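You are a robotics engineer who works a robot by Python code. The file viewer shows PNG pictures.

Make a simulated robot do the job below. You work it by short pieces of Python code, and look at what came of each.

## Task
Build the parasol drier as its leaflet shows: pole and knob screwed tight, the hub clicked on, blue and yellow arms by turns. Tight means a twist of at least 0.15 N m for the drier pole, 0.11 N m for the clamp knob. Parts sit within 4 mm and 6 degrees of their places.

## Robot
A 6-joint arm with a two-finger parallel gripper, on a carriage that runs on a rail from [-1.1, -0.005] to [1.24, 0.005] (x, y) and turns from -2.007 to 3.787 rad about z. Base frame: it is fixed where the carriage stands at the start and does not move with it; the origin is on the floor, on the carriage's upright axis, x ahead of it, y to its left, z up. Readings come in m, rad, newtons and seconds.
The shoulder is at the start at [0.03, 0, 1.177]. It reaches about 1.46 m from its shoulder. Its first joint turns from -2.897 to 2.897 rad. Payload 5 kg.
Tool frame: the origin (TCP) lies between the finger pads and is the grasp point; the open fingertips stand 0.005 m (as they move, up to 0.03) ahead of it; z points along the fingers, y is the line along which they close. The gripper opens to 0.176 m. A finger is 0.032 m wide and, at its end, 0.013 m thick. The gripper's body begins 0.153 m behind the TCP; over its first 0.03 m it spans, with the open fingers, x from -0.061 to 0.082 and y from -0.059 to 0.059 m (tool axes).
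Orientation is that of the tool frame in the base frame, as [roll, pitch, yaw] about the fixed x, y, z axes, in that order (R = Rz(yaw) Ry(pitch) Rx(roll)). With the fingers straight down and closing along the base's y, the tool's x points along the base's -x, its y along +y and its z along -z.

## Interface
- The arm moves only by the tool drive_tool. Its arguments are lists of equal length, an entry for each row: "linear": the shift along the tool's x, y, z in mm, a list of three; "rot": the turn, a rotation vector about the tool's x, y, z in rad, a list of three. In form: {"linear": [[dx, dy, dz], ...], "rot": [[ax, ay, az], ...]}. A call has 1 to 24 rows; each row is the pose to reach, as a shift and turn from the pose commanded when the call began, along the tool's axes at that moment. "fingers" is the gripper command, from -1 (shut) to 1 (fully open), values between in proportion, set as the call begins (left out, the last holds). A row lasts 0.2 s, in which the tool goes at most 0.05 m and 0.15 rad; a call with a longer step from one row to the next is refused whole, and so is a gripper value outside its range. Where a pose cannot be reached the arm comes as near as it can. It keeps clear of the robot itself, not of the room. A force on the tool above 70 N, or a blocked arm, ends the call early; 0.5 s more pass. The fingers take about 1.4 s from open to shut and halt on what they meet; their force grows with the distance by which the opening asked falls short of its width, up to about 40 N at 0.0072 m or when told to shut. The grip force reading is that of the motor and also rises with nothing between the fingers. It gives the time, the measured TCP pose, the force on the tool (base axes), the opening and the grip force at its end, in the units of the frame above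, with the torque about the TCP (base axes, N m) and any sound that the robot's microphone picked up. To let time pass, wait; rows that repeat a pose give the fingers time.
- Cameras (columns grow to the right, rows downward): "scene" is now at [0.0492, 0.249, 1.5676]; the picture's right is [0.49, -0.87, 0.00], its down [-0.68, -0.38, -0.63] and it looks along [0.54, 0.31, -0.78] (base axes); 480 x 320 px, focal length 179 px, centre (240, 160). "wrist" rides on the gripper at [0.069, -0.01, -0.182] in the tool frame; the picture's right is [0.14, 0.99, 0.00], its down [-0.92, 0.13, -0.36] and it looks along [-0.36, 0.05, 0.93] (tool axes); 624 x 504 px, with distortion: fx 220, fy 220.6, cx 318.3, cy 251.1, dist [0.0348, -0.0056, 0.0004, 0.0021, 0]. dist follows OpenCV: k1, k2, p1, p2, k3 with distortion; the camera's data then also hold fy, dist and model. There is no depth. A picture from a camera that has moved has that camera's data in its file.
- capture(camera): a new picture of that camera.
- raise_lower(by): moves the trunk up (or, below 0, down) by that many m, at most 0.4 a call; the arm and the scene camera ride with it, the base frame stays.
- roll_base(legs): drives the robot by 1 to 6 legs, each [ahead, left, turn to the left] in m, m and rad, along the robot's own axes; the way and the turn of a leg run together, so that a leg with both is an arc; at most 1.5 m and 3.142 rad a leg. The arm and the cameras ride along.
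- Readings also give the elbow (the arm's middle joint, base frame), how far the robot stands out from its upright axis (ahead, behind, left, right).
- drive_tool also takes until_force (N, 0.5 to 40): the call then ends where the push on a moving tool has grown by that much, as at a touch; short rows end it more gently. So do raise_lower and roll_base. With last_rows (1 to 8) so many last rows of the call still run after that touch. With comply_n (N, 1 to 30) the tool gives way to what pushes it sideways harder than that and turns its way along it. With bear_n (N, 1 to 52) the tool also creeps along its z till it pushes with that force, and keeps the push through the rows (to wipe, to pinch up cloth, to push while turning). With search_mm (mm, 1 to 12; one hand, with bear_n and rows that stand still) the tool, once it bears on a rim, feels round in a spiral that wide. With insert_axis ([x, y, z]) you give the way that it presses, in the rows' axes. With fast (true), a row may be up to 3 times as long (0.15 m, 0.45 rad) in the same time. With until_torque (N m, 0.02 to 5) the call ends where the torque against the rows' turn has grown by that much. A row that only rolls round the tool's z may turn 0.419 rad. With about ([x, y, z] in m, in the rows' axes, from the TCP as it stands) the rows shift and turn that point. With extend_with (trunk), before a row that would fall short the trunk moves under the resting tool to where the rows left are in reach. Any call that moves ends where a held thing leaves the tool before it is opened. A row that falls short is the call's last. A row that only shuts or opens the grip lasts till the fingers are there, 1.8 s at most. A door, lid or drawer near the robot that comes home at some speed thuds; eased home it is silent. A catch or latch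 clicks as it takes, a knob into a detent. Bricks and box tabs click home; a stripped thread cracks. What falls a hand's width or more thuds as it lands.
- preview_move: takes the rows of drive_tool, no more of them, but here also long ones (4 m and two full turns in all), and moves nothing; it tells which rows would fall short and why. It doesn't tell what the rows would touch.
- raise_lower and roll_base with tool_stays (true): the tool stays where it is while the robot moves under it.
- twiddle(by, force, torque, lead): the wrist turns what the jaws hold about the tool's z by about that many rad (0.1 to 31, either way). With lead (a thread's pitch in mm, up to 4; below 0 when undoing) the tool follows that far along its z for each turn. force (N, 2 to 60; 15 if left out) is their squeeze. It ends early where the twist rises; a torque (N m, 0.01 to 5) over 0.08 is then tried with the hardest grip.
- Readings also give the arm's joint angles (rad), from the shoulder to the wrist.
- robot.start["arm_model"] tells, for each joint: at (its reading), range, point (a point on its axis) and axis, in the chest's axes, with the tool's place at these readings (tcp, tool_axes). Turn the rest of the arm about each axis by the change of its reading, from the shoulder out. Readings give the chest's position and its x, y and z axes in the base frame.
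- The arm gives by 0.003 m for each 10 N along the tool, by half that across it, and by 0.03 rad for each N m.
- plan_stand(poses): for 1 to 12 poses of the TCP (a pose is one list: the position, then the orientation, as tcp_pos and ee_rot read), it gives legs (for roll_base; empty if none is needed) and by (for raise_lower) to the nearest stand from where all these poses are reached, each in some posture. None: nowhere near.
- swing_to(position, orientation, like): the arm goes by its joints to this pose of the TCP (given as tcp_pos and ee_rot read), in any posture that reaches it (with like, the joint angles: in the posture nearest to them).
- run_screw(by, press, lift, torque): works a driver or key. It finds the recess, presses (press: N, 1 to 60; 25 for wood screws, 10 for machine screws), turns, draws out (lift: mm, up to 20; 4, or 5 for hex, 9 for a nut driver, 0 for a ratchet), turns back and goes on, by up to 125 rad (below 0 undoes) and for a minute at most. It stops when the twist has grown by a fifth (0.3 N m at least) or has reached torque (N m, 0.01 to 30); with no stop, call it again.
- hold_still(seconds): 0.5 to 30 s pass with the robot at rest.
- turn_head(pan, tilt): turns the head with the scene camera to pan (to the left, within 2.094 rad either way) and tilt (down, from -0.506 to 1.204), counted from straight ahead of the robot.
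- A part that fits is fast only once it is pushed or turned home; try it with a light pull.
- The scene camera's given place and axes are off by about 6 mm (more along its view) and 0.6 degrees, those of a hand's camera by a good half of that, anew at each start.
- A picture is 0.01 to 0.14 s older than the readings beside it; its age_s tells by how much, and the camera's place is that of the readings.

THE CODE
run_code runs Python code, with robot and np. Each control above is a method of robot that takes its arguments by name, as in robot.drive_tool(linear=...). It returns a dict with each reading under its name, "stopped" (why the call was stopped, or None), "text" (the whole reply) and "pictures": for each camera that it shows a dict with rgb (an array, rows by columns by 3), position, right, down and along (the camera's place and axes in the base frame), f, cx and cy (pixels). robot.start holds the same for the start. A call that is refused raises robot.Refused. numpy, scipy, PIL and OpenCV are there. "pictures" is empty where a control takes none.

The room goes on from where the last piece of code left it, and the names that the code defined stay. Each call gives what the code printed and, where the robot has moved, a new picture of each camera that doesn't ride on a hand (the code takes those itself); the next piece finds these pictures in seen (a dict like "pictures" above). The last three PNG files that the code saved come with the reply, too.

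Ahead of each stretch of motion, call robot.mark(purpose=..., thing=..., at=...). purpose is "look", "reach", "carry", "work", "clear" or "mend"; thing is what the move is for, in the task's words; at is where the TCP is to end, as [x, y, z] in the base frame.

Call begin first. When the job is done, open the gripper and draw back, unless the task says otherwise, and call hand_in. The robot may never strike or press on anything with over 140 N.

Request:
begin()

```text
The code runs in /workdir/runs/start0.
clock: 0.0
tcp_pos: [0.7537, 0.3982, 1.1103]
ee_rot: [-3.141, 0.003, 3.142]
force: [0.2, 1.3, 0.5]
ft_torque: [-0.01, -0.02, 0.02]
opening: 0.1761
grip_force: 0.0
joint angles: [-0.501, 0.623, 0.0, 1.562, 0.0, 0.956, 0.501]
elbow: [0.3941, 0.1999, 1.6803]
trunk travel left (down, up): [-0.144, 0.206]
robot x, y, heading: [-0.0037, -0.0009, 0.0]
stands out: [1.47, 1.331, 0.517, 0.247]
chest position: [0.0012, 0.0006, 1.1769]
chest axes: [[1.0, 0.0, 0.0], [0.0, 1.0, 0.0], [0.0, 0.0, 1.0]]
head pan, tilt: [0.513, 0.895]
at 0 s; pictures: scene
```

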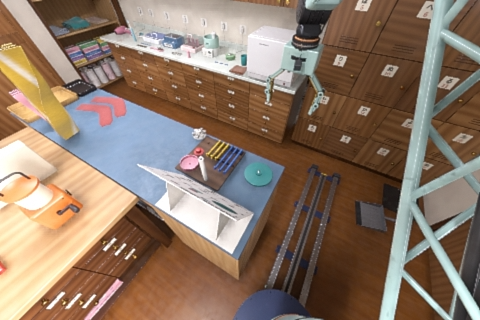

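```python
from PIL import Image
import cv2, json
print(robot.start.keys())
print(robot.start['arm_model'])
def save(p,name,s=2,crop=None):
    im=p['rgb'] if isinstance(p,dict) else p
    if crop: im=im[crop[1]:crop[3],crop[0]:crop[2]]
    Image.fromarray(cv2.resize(im,None,fx=s,fy=s,interpolation=cv2.INTER_CUBIC)).save(name)
r=robot.capture(camera='scene'); S0=r['pictures']['scene']
r=robot.capture(camera='wrist'); W0=r['pictures']['wrist']
print(r['text'])
print({k:v for k,v in W0.items() if k!='rgb'})
save(S0,'s0.png',6,(120,110,300,270)); save(W0,'w0.png',2)
```

```text
dict_keys(['stopped', 'text', 'clock', 'tcp_pos', 'ee_rot', 'force', 'ft_torque', 'opening', 'grip_force', 'joint angles', 'elbow', 'trunk travel left (down, up)', 'robot x, y, heading', 'stands out', 'chest position', 'chest axes', 'head pan, tilt', 'pictures', 'arm_model'])
{'at': [-0.50143, 0.62326, 0.0, 1.56137, 0.00017, 0.95696, 0.50126], 'range': [[-2.86234, 2.86234], [-1.46608, 2.05949], [0.0, 0.0], [0.03491, 2.56563], [-2.86234, 2.86234], [-2.00713, 2.00713], [-3.00197, 3.00197]], 'point': [[0.03, 0.0, -0.178], [0.03, 0.0, 0.0], [0.1297, 0.0547, 0.1582], [0.3945, 0.1998, 0.5012], [0.5251, 0.2714, 0.4513], [0.7544, 0.3971, 0.267], [0.7544, 0.3972, 0.197]], 'axis': [[0.0, 0.0, -1.0], [-0.4807, 0.8769, 0.0], [0.0, 0.0, 0.0], [-0.4807, 0.8769, 0.0], [0.7168, 0.393, -0.576], [-0.4806, 0.8769, 0.0002], [-0.0001, 0.0002, -1.0]], 'slides': [False, False, False, False, False, False, False], 'tcp': [0.7544, 0.3972, -0.066], 'tool_axes': [[-1.0, -0.0002, 0.0001], [-0.0002, 1.0, 0.0002], [-0.0001, 0.0002, -1.0]]}
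taken
{'position': array([0.6862, 0.3875, 1.2916]), 'right': array([-0.1386,  0.9904,  0.0014]), 'down': array([0.9232, 0.1287, 0.3623]), 'along': array([ 0.3586,  0.0514, -0.9321]), 'f': 220.0, 'cx': 318.3, 'cy': 251.1, 'fy': 220.6, 'dist': array([ 0.0348, -0.0056,  0.0004,  0.0021,  0.    ]), 'model': 'radial', 'age_s': 0.029}
at 0 s; pictures: s0.png, w0.png
```

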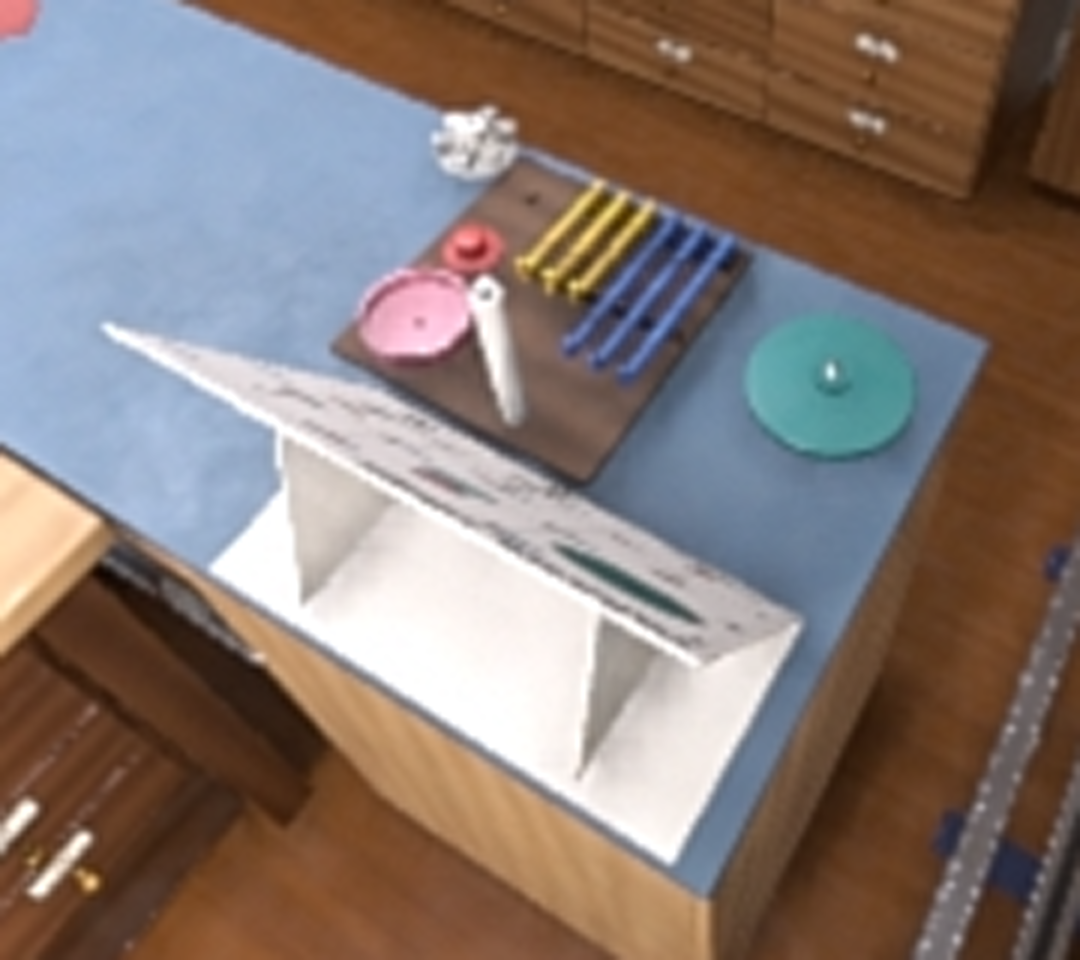

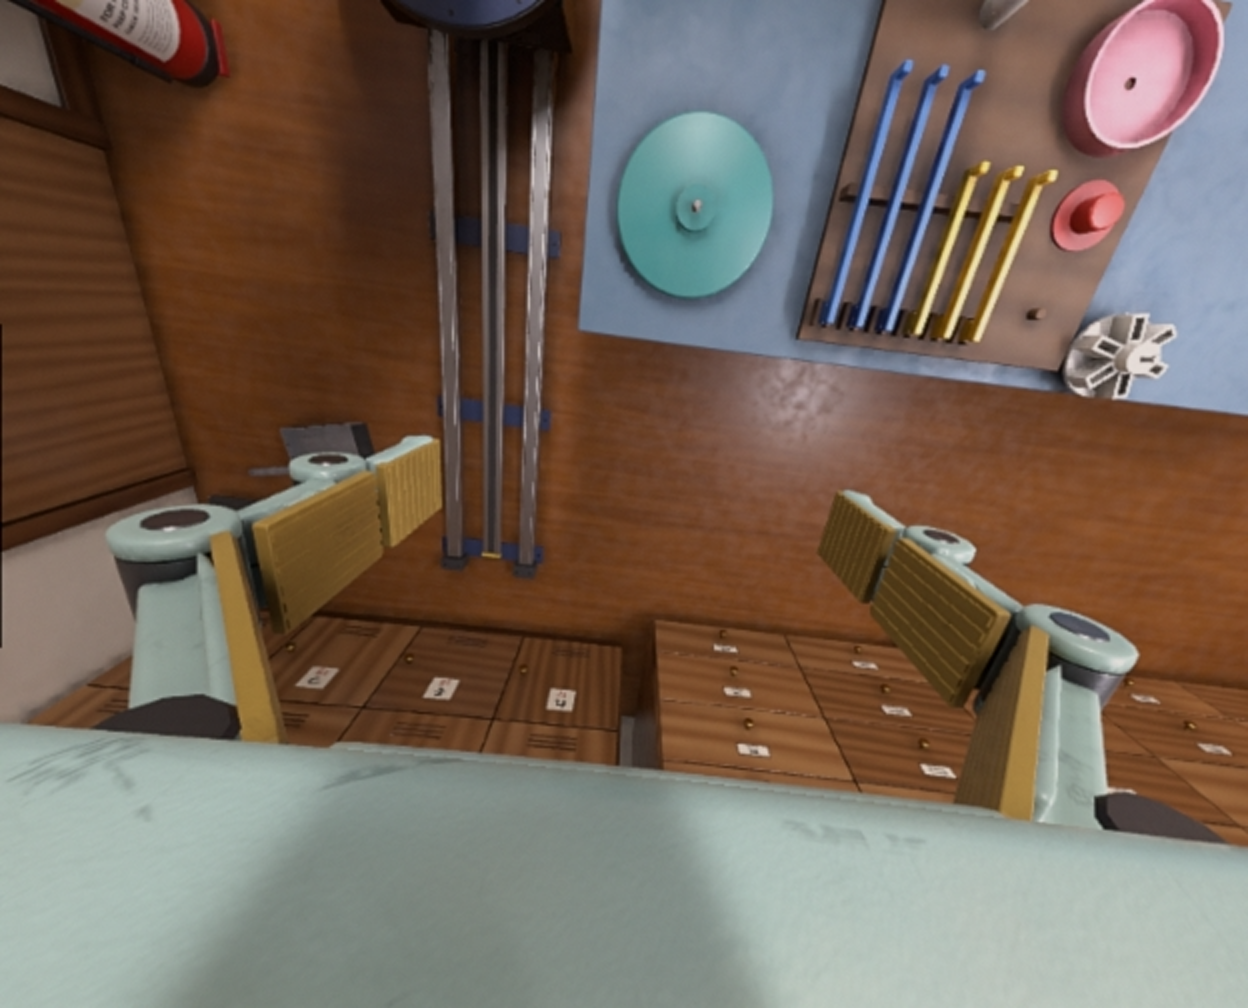

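```python
from scipy.spatial.transform import Rotation as Rot
np.set_printoptions(precision=4,suppress=True)
def ray(p,u,v):
    K=np.array([[p['f'],0,p['cx']],[0,p.get('fy',p['f']),p['cy']],[0,0,1.]])
    d=np.array(p.get('dist',np.zeros(5)),float)
    x,y=cv2.undistortPointsIter(np.array([[[u,v]]],float),K,d,None,None,(3,50,1e-9))[0,0]
    w=x*np.array(p['right'])+y*np.array(p['down'])+np.array(p['along'])
    return np.array(p['position']),w/np.linalg.norm(w)
def proj(p,X):
    X=np.atleast_2d(np.array(X,float))-np.array(p['position'])
    Pc=np.stack([X@p['right'],X@p['down'],X@p['along']],1)
    K=np.array([[p['f'],0,p['cx']],[0,p.get('fy',p['f']),p['cy']],[0,0,1.]])
    return cv2.projectPoints(Pc,np.zeros(3),np.zeros(3),K,np.array(p.get('dist',np.zeros(5)),float))[0][:,0]
def tri(*obs):
    A=np.zeros((3,3));b=np.zeros(3)
    for p,u,v in obs:
        o,d=ray(p,u,v);M=np.eye(3)-np.outer(d,d);A+=M;b+=M@o
    X=np.linalg.solve(A,b)
    return X,[np.round(proj(p,X)[0]-[u,v],1) for p,u,v in obs]
def onz(p,u,v,z):
    o,d=ray(p,u,v);return o+d*(z-o[2])/d[2]
def c(u,v,s,crop=(0,0)): return ((u+.5)/s-.5+crop[0],(v+.5)/s-.5+crop[1])
s=lambda u,v:(S0,*c(u,v,6,(120,110))); w=lambda u,v:(W0,*c(u,v,2))
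print('table corner',tri(s(989,345),w(580,329)))
print('stud',tri(s(831,366),w(697,204)))
print('tray corner',tri(s(752,254),w(798,338)))
print('peg',tri(s(533,198),w(1039,313)))
print('knob',tri(s(469,239),w(1104,211)))
print('cup hole',tri(s(419,322),w(1131,83)))
print('hub',tri(s(472,130),w(1146,360)))
```

```text
table corner (array([0.6935, 0.3244, 0.7564]), [array([0.1, 0. ]), array([ 0.1, -0. ])])
stud (array([0.57  , 0.4308, 0.7992]), [array([0.4, 0.2]), array([ 1.3, -0.1])])
tray corner (array([0.6702, 0.5645, 0.7738]), [array([0.2, 0.1]), array([0.5, 0. ])])
peg (array([0.617 , 0.7902, 0.7893]), [array([-0.2, -0.2]), array([-1.2, -0.2])])
knob (array([0.531 , 0.7991, 0.8027]), [array([0.1, 0.1]), array([ 0.5, -0. ])])
cup hole (array([0.4356, 0.7851, 0.7881]), [array([0.2, 0.2]), array([ 1.2, -0.1])])
hub (array([0.6481, 0.8866, 0.8163]), [array([-0.4, -0.6]), array([-2.9, -0.7])])
at 0 s; pictures: none, as the robot has not moved
```

```python
for n,uv in dict(fr=(802,622),br=(672,862),bl=(212,571),tc=(713,897),pole=(514,420)).items():
    print(n,onz(*s(*uv),0.76))
for z in (0.95,1.0,1.05,1.1):
    print(z,onz(*s(706,662),z),onz(*s(104,326),z),onz(*s(485,291),z))
save(W0,'a.png',5,(380,0,624,210))
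```

```text
fr [0.3652 0.356  0.76  ]
br [0.1707 0.357  0.76  ]
bl [0.1702 0.7882 0.76  ]
tc [0.1661 0.3222 0.76  ]
pole [0.4054 0.6621 0.76  ]
0.95 [0.2419 0.3686 0.95  ] [0.2408 0.8719 0.95  ] [0.4028 0.6512 0.95  ]
1.0 [0.2263 0.359  1.    ] [0.2252 0.8214 1.    ] [0.3741 0.6186 1.    ]
1.05 [0.2107 0.3493 1.05  ] [0.2097 0.771  1.05  ] [0.3455 0.5861 1.05  ]
1.1 [0.1951 0.3396 1.1   ] [0.1942 0.7206 1.1   ] [0.3169 0.5535 1.1   ]
at 0 s; pictures: a.png
```

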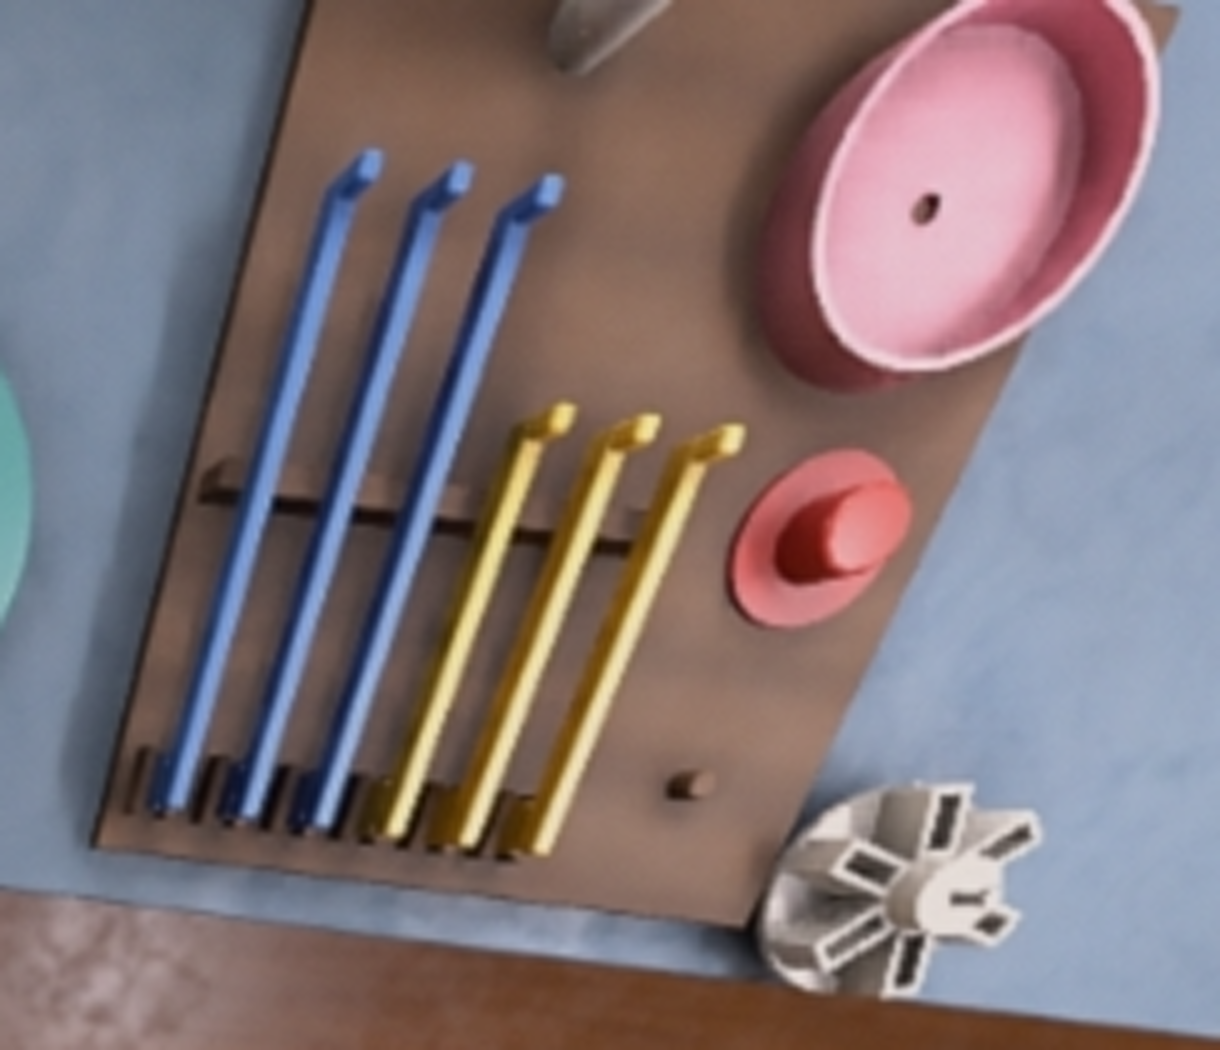

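```python
last=robot.start
def RM(e): return Rot.from_euler('xyz',e).as_matrix()
def cur(): return np.array(last['tcp_pos'],float),RM(last['ee_rot'])
def down(yaw): return RM([np.pi,0,yaw])
def show(r):
    print({k:(np.round(r[k],4).tolist() if k!='stopped' else r[k]) for k in ('clock','tcp_pos','ee_rot','force','ft_torque','opening','grip_force','joint angles','stopped') if k in r})
    known=('clock','tcp_pos','ee_rot','force:','ft_torque','opening','grip_force','joint angles','elbow','trunk travel','robot x','stands out','chest','head pan')
    for l in r['text'].split('\n'):
        if l.strip() and not l.startswith(known): print('  >>',l)
def fg(w): return float(np.clip(w/0.176*2-1,-1,1))
def rows_from(poses,p0=None,R0=None):
    if p0 is None: p0,R0=cur()
    return [(R0.T@(p-p0)*1000).tolist() for p,R in poses],[Rot.from_matrix(R0.T@R).as_rotvec().tolist() for p,R in poses]
from scipy.ndimage import gaussian_filter1d
def path(wps,v=0.04,wv=0.12,blend=0.015,minrows=2,start=None):
    p0,R0=cur() if start is None else start
    P=[p0];Q=[Rot.from_matrix(R0).as_quat()];ds=0.001
    for p,R in wps:
        p=np.array(p,float);rv=Rot.from_matrix(R0.T@R).as_rotvec()
        n=max(2,int(max(np.linalg.norm(p-p0),np.linalg.norm(rv)*v/wv)/ds))
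        for i in range(1,n+1):
            P.append(p0+(p-p0)*i/n);q=Rot.from_matrix(R0@Rot.from_rotvec(rv*i/n).as_matrix()).as_quat()
            Q.append(q if q@Q[-1]>0 else -q)
        p0,R0=p,R
    A=np.hstack([P,Q])
    if len(wps)>1 and blend>0:
        sg=blend/ds;k=int(4*sg)+1
        A=gaussian_filter1d(np.pad(A,((k,k),(0,0)),mode='reflect',reflect_type='odd'),sg,axis=0)[k:-k]
    RR=Rot.from_quat(A[:,3:])
    st=np.maximum(np.linalg.norm(np.diff(A[:,:3],axis=0),axis=1)/v,(RR[:-1].inv()*RR[1:]).magnitude()/wv)
    S=np.r_[0,np.cumsum(st)]+np.arange(len(A))*1e-9
    n=max(minrows,int(np.ceil(S[-1]+1.6)))
    wt=np.minimum(1,np.minimum(np.arange(n)+1,n-np.arange(n))/2.5);t=np.cumsum(wt)/wt.sum()*S[-1]
    B=np.stack([np.interp(t,S,A[:,j]) for j in range(7)],1)
    return [(b[:3],Rot.from_quat(b[3:]).as_matrix()) for b in B]
cmd=None
def drive(poses,quiet=False,**kw):
    global last,cmd
    for i in range(0,len(poses),24):
        ch=poses[i:i+24]
        lin,rot=rows_from(ch,*(cmd if cmd is not None else cur()))
        last=robot.drive_tool(linear=lin,rot=rot,**kw)
        cmd=ch[-1]
        if last['stopped'] or any(k in kw for k in ('bear_n','comply_n','search_mm')): cmd=None
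        if last['stopped']: break
    if not quiet: show(last)
    return last
def go(wps,v=0.04,wv=0.12,blend=0.015,minrows=2,**kw):
    return drive(path(wps,v,wv,blend,minrows,start=cmd),**kw)
def prev(wps,**k):
    ps=path(wps,**k); idx=np.unique(np.linspace(0,len(ps)-1,min(24,len(ps))).round().astype(int))
    lin,rot=rows_from([ps[i] for i in idx]); print(robot.preview_move(linear=lin,rot=rot)['text'])
PICS={}
def snap(name,cam='wrist',n=1):
    ps=[robot.capture(camera=cam)['pictures'][cam] for i in range(n)]
    p=dict(ps[-1]);p['rgb']=np.mean([q['rgb'] for q in ps],0).round().astype(np.uint8);p['tcp']=cur();p['opening']=last['opening'];PICS[name]=p
    return p
W0['tcp']=cur();PICS['W0']=W0;PICS['S0']=S0
Rl=Rot.from_rotvec([0,np.radians(40),0]).as_matrix()@down(np.pi)
print(Rl)
prev([([0.44,0.54,0.98],Rl)])
```

```text
[[-0.766   0.     -0.6428]
 [ 0.      1.      0.    ]
 [ 0.6428  0.     -0.766 ]]
every row is in reach
at 0 s; pictures: scene
```

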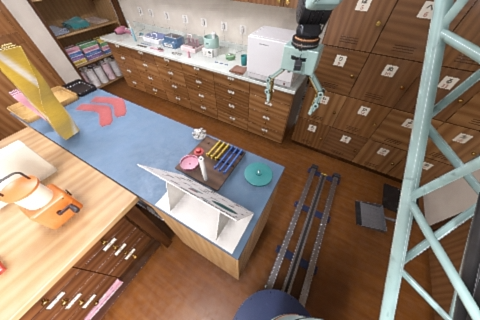

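```python
W0=snap('W0',n=4); S0=snap('S0','scene',4)
robot.mark(purpose='look',thing='leaflet',at=[0.44,0.54,0.98])
go([([0.44,0.54,0.98],Rl)],fingers=fg(0.13))
W1=snap('W1',n=4); save(W1,'a.png',2)
```

```text
{'clock': 2.7, 'tcp_pos': [0.44, 0.5378, 0.9828], 'ee_rot': [3.14, -0.697, -3.138], 'force': [-0.6, -0.5, 0.9], 'ft_torque': [0.0, -0.17, 0.01], 'opening': 0.1301, 'grip_force': 0.0, 'joint angles': [-0.714, 0.822, 0.0, 1.674, 0.457, 1.246, 0.428], 'stopped': None}
  >> joints allow a turn about the tool's z of: [2.443, -3.316]
at 3 s; pictures: scene, a.png
```

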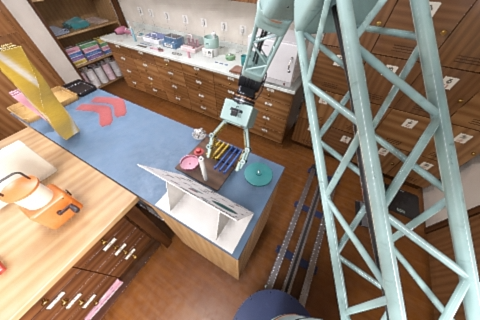

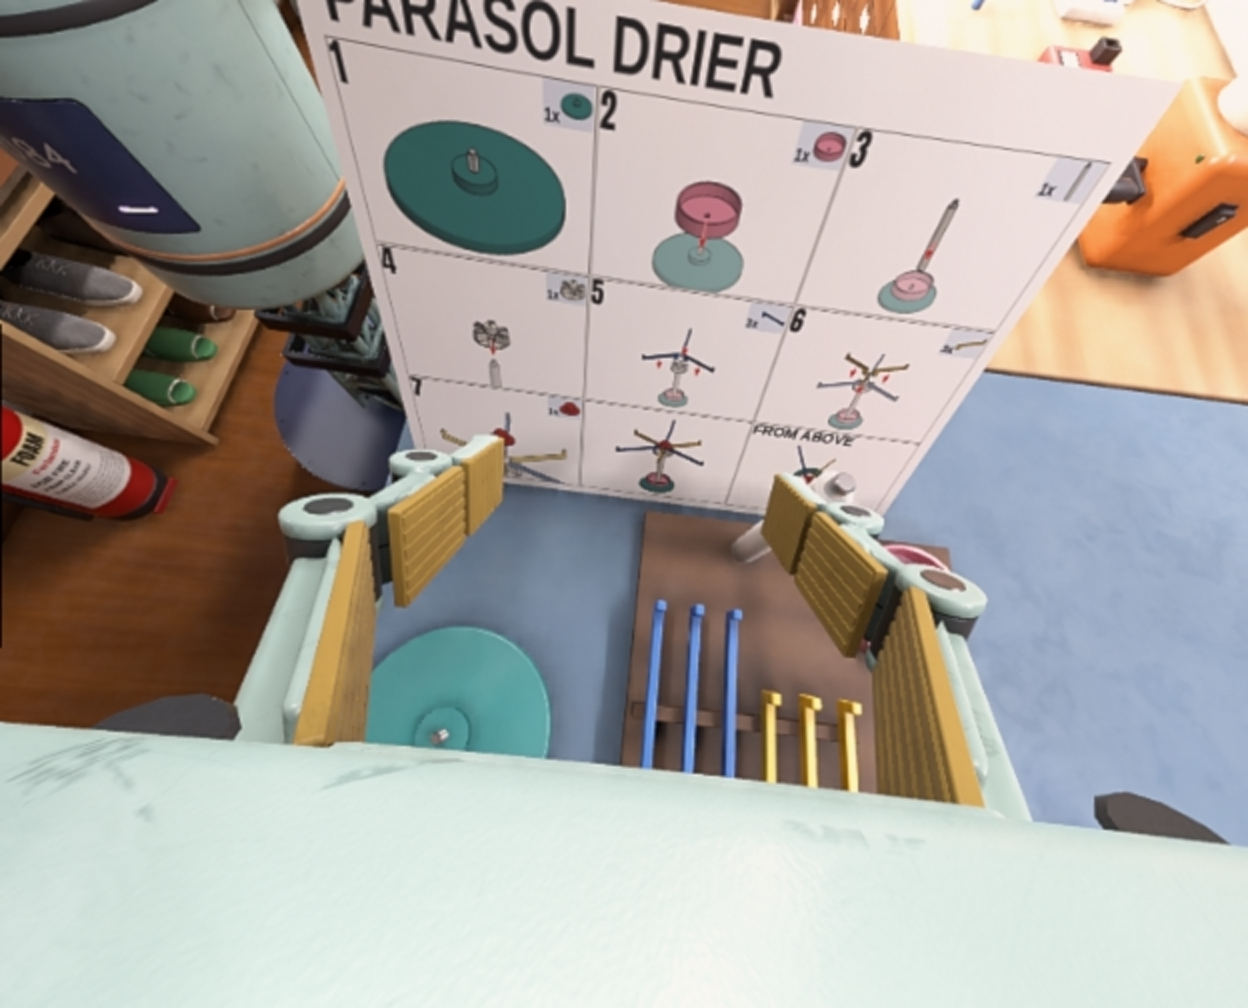

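```python
save(W1,'a.png',8,(300,60,500,165));save(W1,'b.png',8,(190,130,380,255));save(W1,'c.png',8,(360,150,510,290))
```

```text
at 3 s; pictures: a.png, b.png, c.png
```

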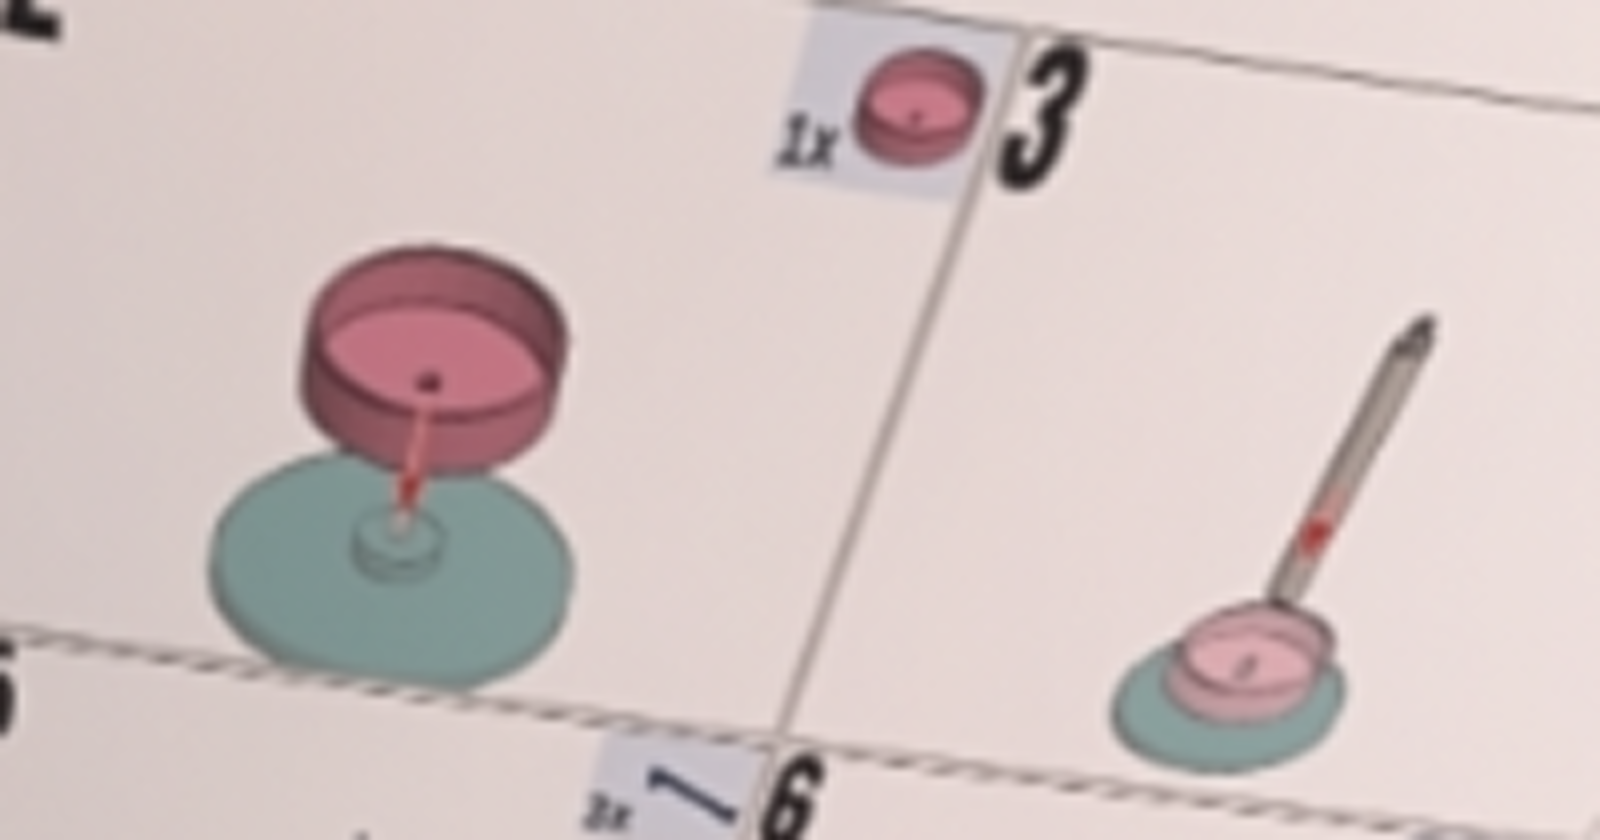

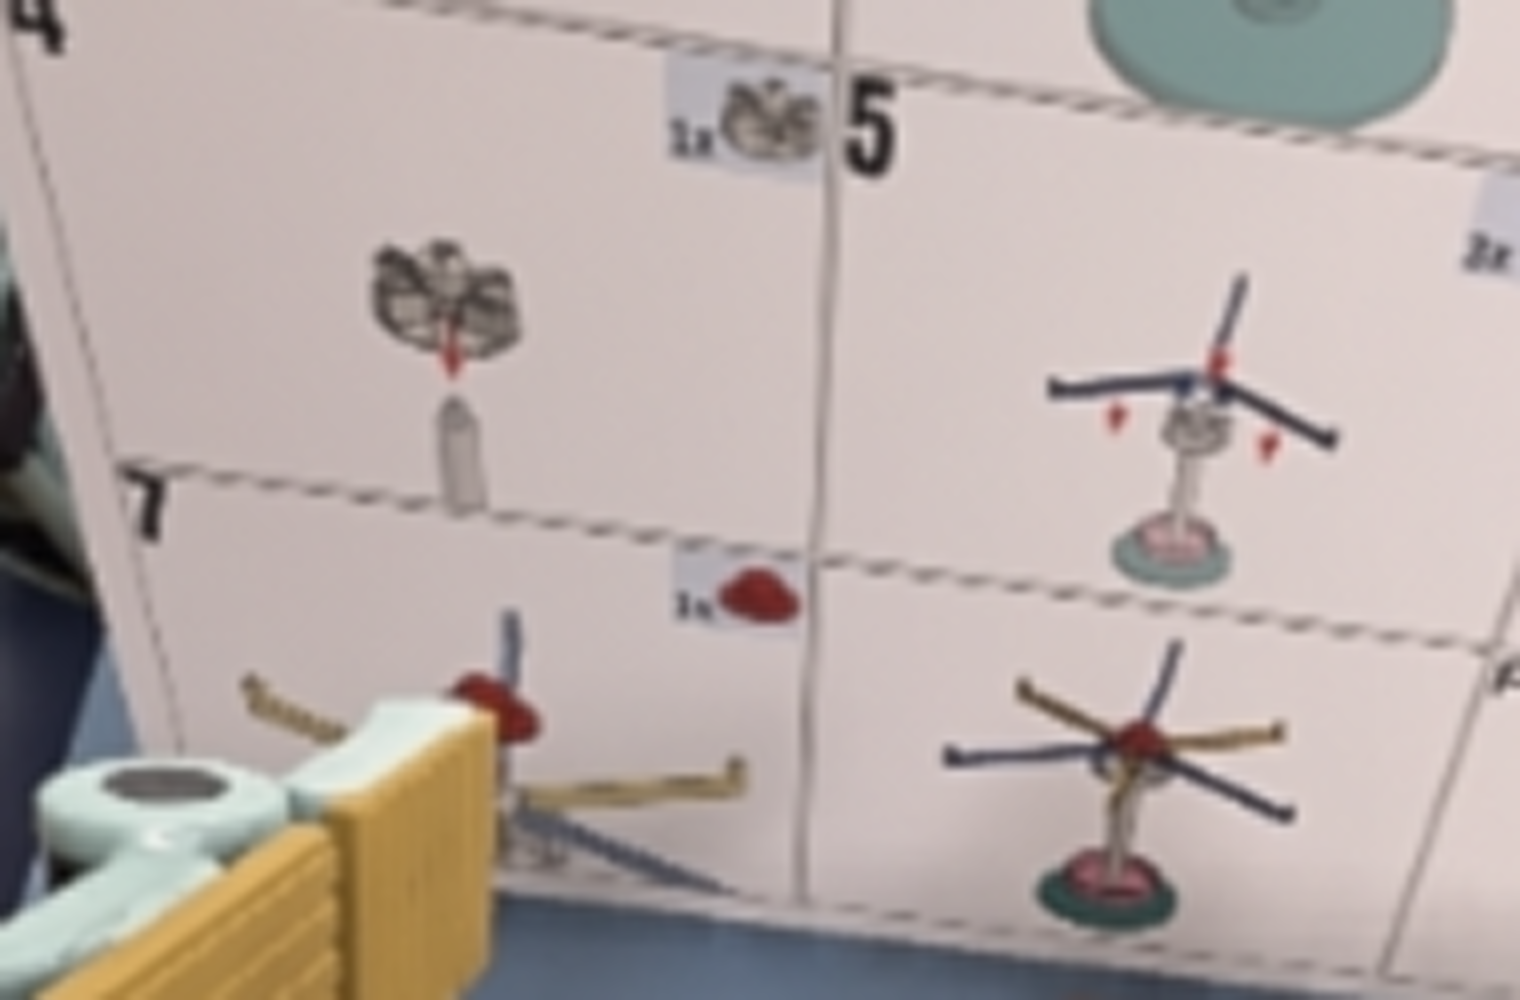

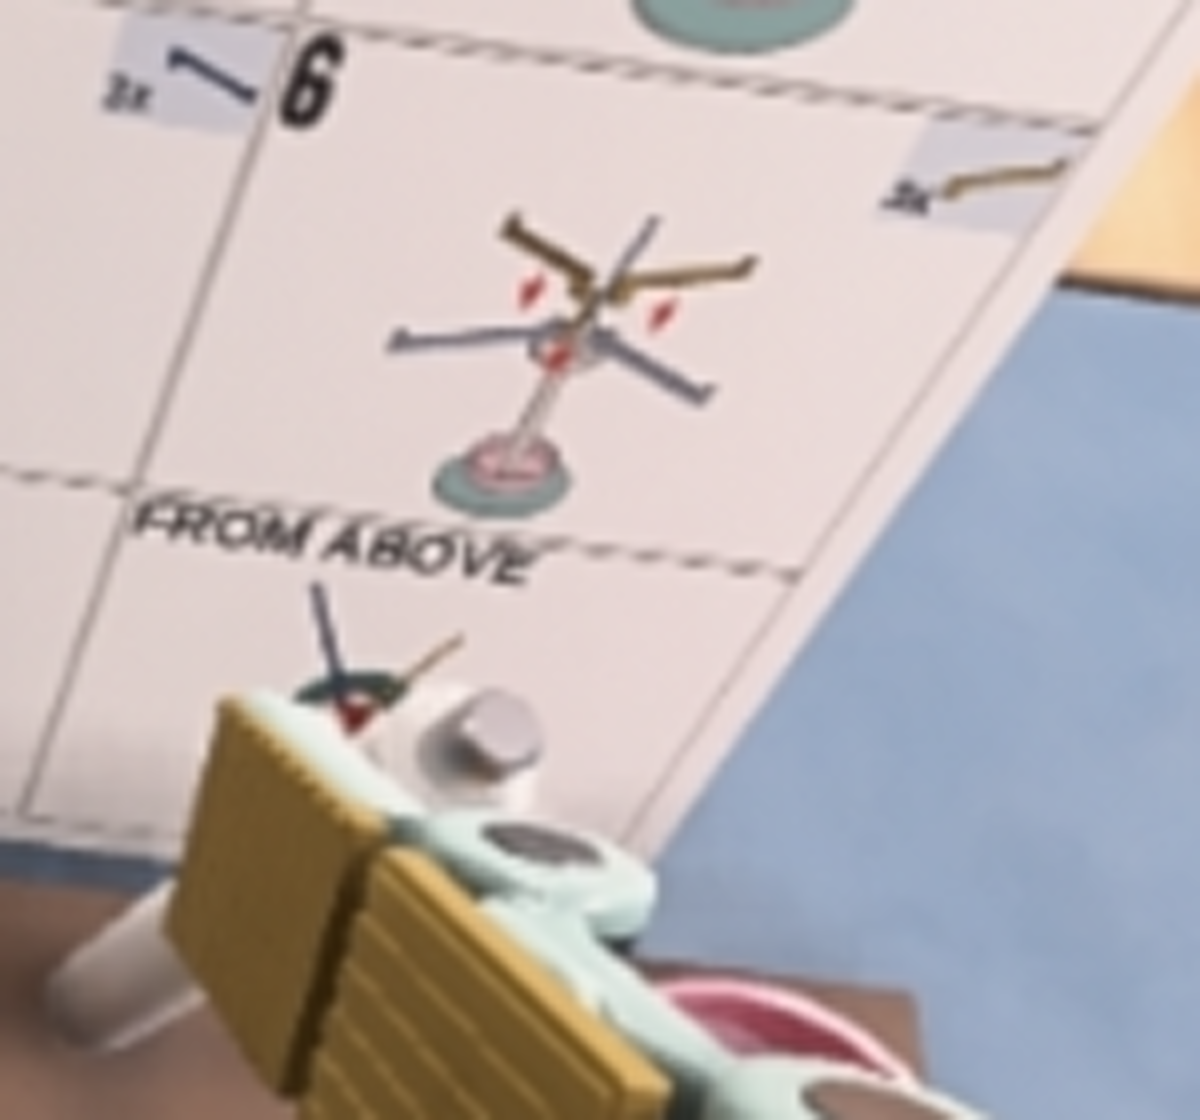

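```python
def grid(p,name,crop,s=8,step=10,pts=None,lines=None,gain=None):
    im=p['rgb'][crop[1]:crop[3],crop[0]:crop[2]]
    if gain: im=np.clip((im.astype(float)-gain[0])/(gain[1]-gain[0])*255,0,255).astype(np.uint8)
    im=cv2.resize(im,None,fx=s,fy=s,interpolation=cv2.INTER_CUBIC).copy()
    T=lambda u,v:(int(round((u-crop[0]+.5)*s-.5)),int(round((v-crop[1]+.5)*s-.5)))
    for u in range(-(-crop[0]//step)*step,crop[2],step):
        x=T(u,0)[0];cv2.line(im,(x,0),(x,8),(255,255,0),1);cv2.putText(im,str(u),(x-12,20),0,0.4,(255,255,0),1)
    for v in range(-(-crop[1]//step)*step,crop[3],step):
        y=T(0,v)[1];cv2.line(im,(0,y),(8,y),(255,255,0),1);cv2.putText(im,str(v),(10,y+4),0,0.4,(255,255,0),1)
    if pts is not None:
        for u,v in pts: cv2.drawMarker(im,T(u,v),(0,255,0),cv2.MARKER_CROSS,9,1)
    if lines is not None:
        for L in lines: cv2.polylines(im,[np.array([T(*q) for q in L])],False,(0,255,0),1,cv2.LINE_AA)
    if name: Image.fromarray(im).save(name)
    return im
def circ(cn,r,n=48):
    a=np.linspace(0,2*np.pi,n+1);return np.array(cn)+r*np.stack([np.cos(a),np.sin(a),0*a],1)
w1=lambda u,v:(W1,*c(u,v,2))
print('stud',tri(w1(435,738),w(697,204)))
print('pole top',tri((W1,*c(502,731,8,(360,150))),s(483,284)))
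print('blue tip',tri(w1(661,605),w(908,64)),tri(w1(736,614),w(980,74)))
print('yel tip',tri(w1(772,696),w(985,166)),tri(w1(852,706),w(1053,174)))
print('tray corner',tri(w1(949,549),w(1231,4)))
grid(W1,'a.png',(180,240,490,400),5)
grid(W0,'b.png',(520,0,624,130),8,lines=[proj(W0,circ([0.435,0.787,0.815],0.052)),proj(W0,circ([0.435,0.787,0.78],0.052))])
```

```text
stud (array([0.5728, 0.4275, 0.8092]), [array([0. , 0.1]), array([-0.1, -0.1])])
pole top (array([0.4043, 0.6519, 0.955 ]), [array([ 1.3, -0.2]), array([0.2, 0.2])])
blue tip (array([0.4664, 0.5738, 0.8292]), [array([-0.4, -0.4]), array([0.3, 0.4])]) (array([0.4665, 0.6307, 0.8318]), [array([-0.3, -0.2]), array([0.3, 0.2])])
yel tip (array([0.5207, 0.6608, 0.8294]), [array([0.6, 0.4]), array([-0.5, -0.3])]) (array([0.5203, 0.7179, 0.8315]), [array([0.5, 0.2]), array([-0.4, -0.2])])
tray corner (array([0.3796, 0.836 , 0.7901]), [array([-1.3, -0.2]), array([ 1.6, -0. ])])
at 3 s; pictures: a.png, b.png
```

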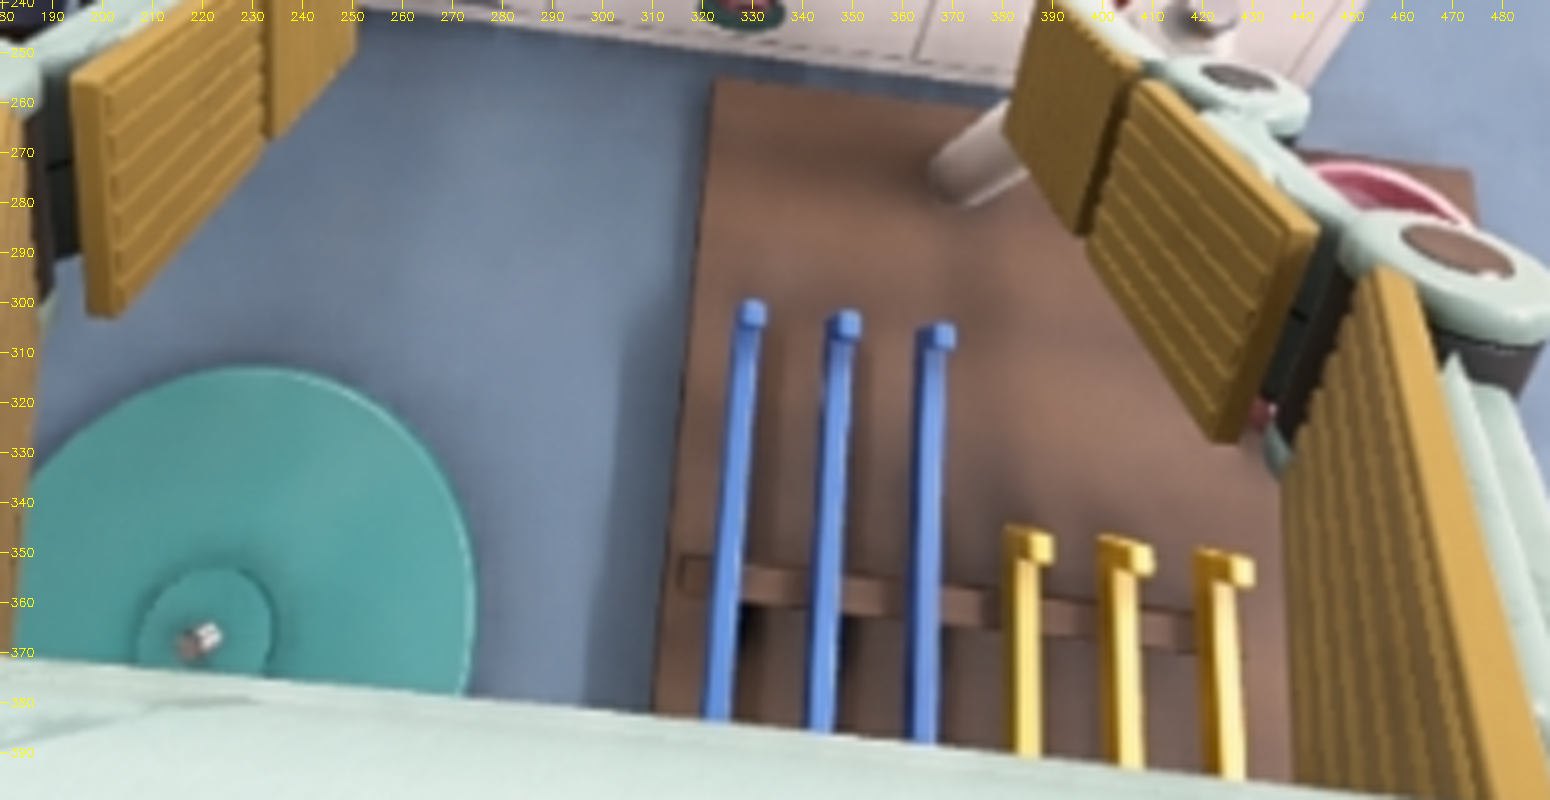

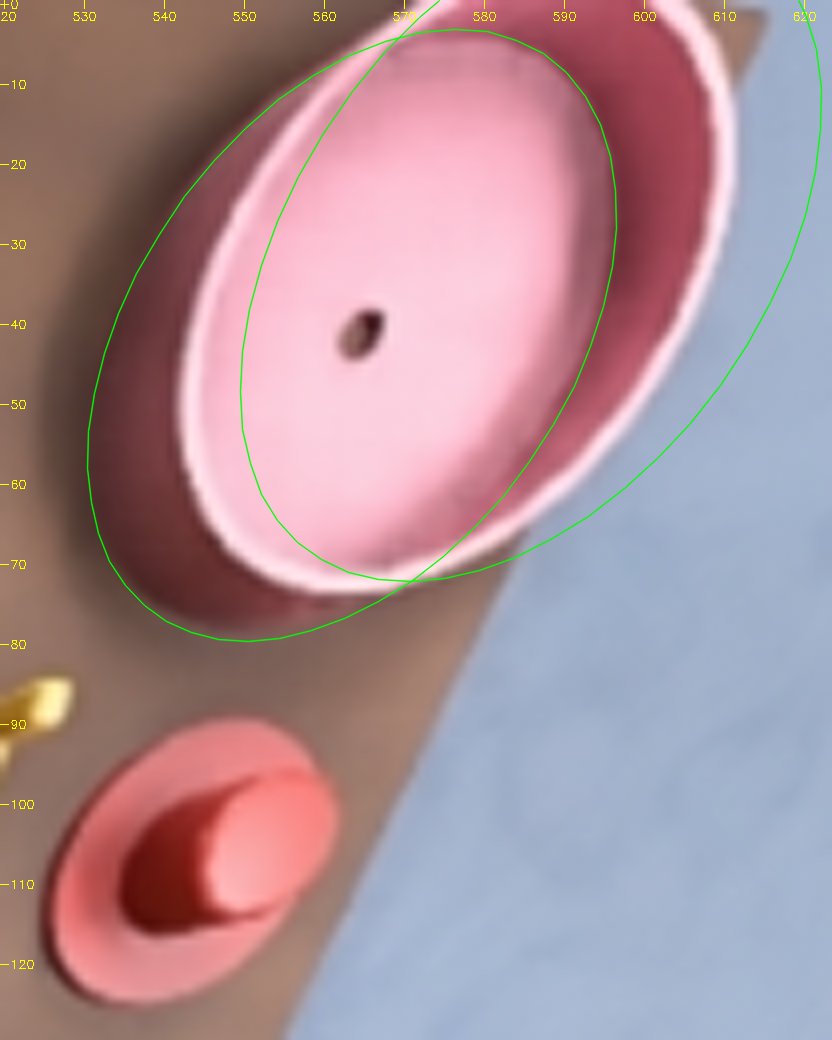

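```python
RD=down(np.pi)
robot.mark(purpose='reach',thing='pink cup',at=[0.437,0.783,0.81])
Rm=Rot.from_rotvec([0,np.radians(28),0]).as_matrix()@RD
go([([0.475,0.61,1.015],Rm),([0.455,0.785,1.01],RD),([0.437,0.785,0.90],RD)])
W2=snap('W2',n=4); save(W2,'a.png',2)
```

```text
{'clock': 5.4, 'tcp_pos': [0.4377, 0.7831, 0.902], 'ee_rot': [-3.137, -0.004, 3.141], 'force': [0.0, 0.9, 0.9], 'ft_torque': [0.04, -0.01, -0.01], 'opening': 0.1301, 'grip_force': 0.0, 'joint angles': [-1.091, 0.89, 0.0, 1.506, 0.002, 0.749, 1.093], 'stopped': None}
  >> joints allow a turn about the tool's z of: [1.92, -4.014]
at 5 s; pictures: scene, a.png
```

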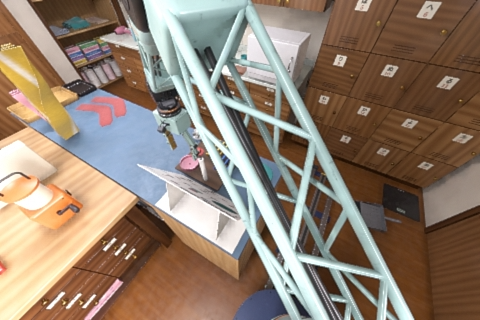

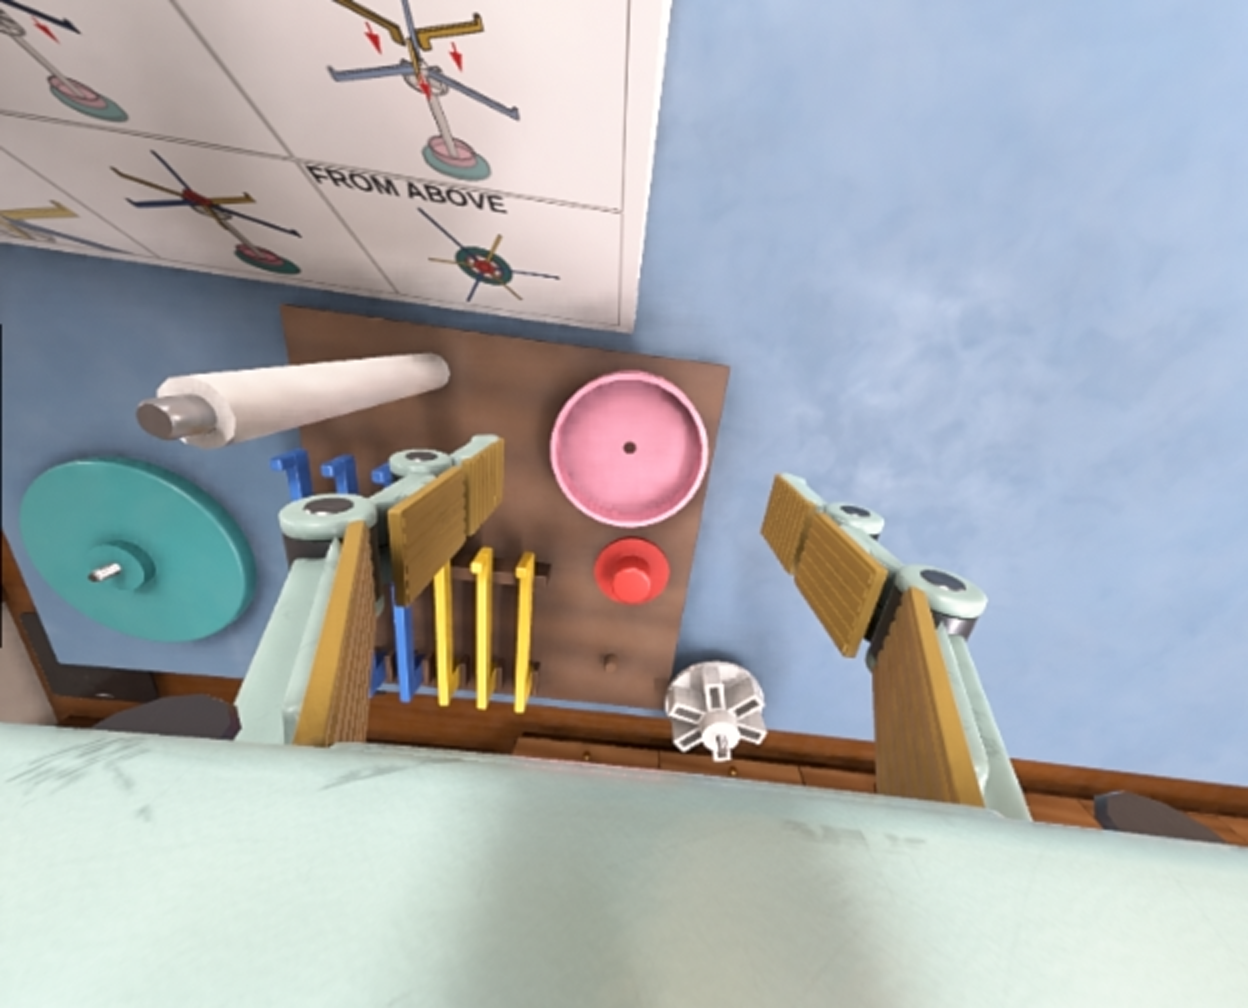

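```python
grid(W2,'a.png',(0,140,230,340),6)
grid(W2,'b.png',(180,170,400,385),6)
grid(W0,'c.png',(280,50,420,180),8)
```

```text
at 5 s; pictures: a.png, b.png, c.png
```

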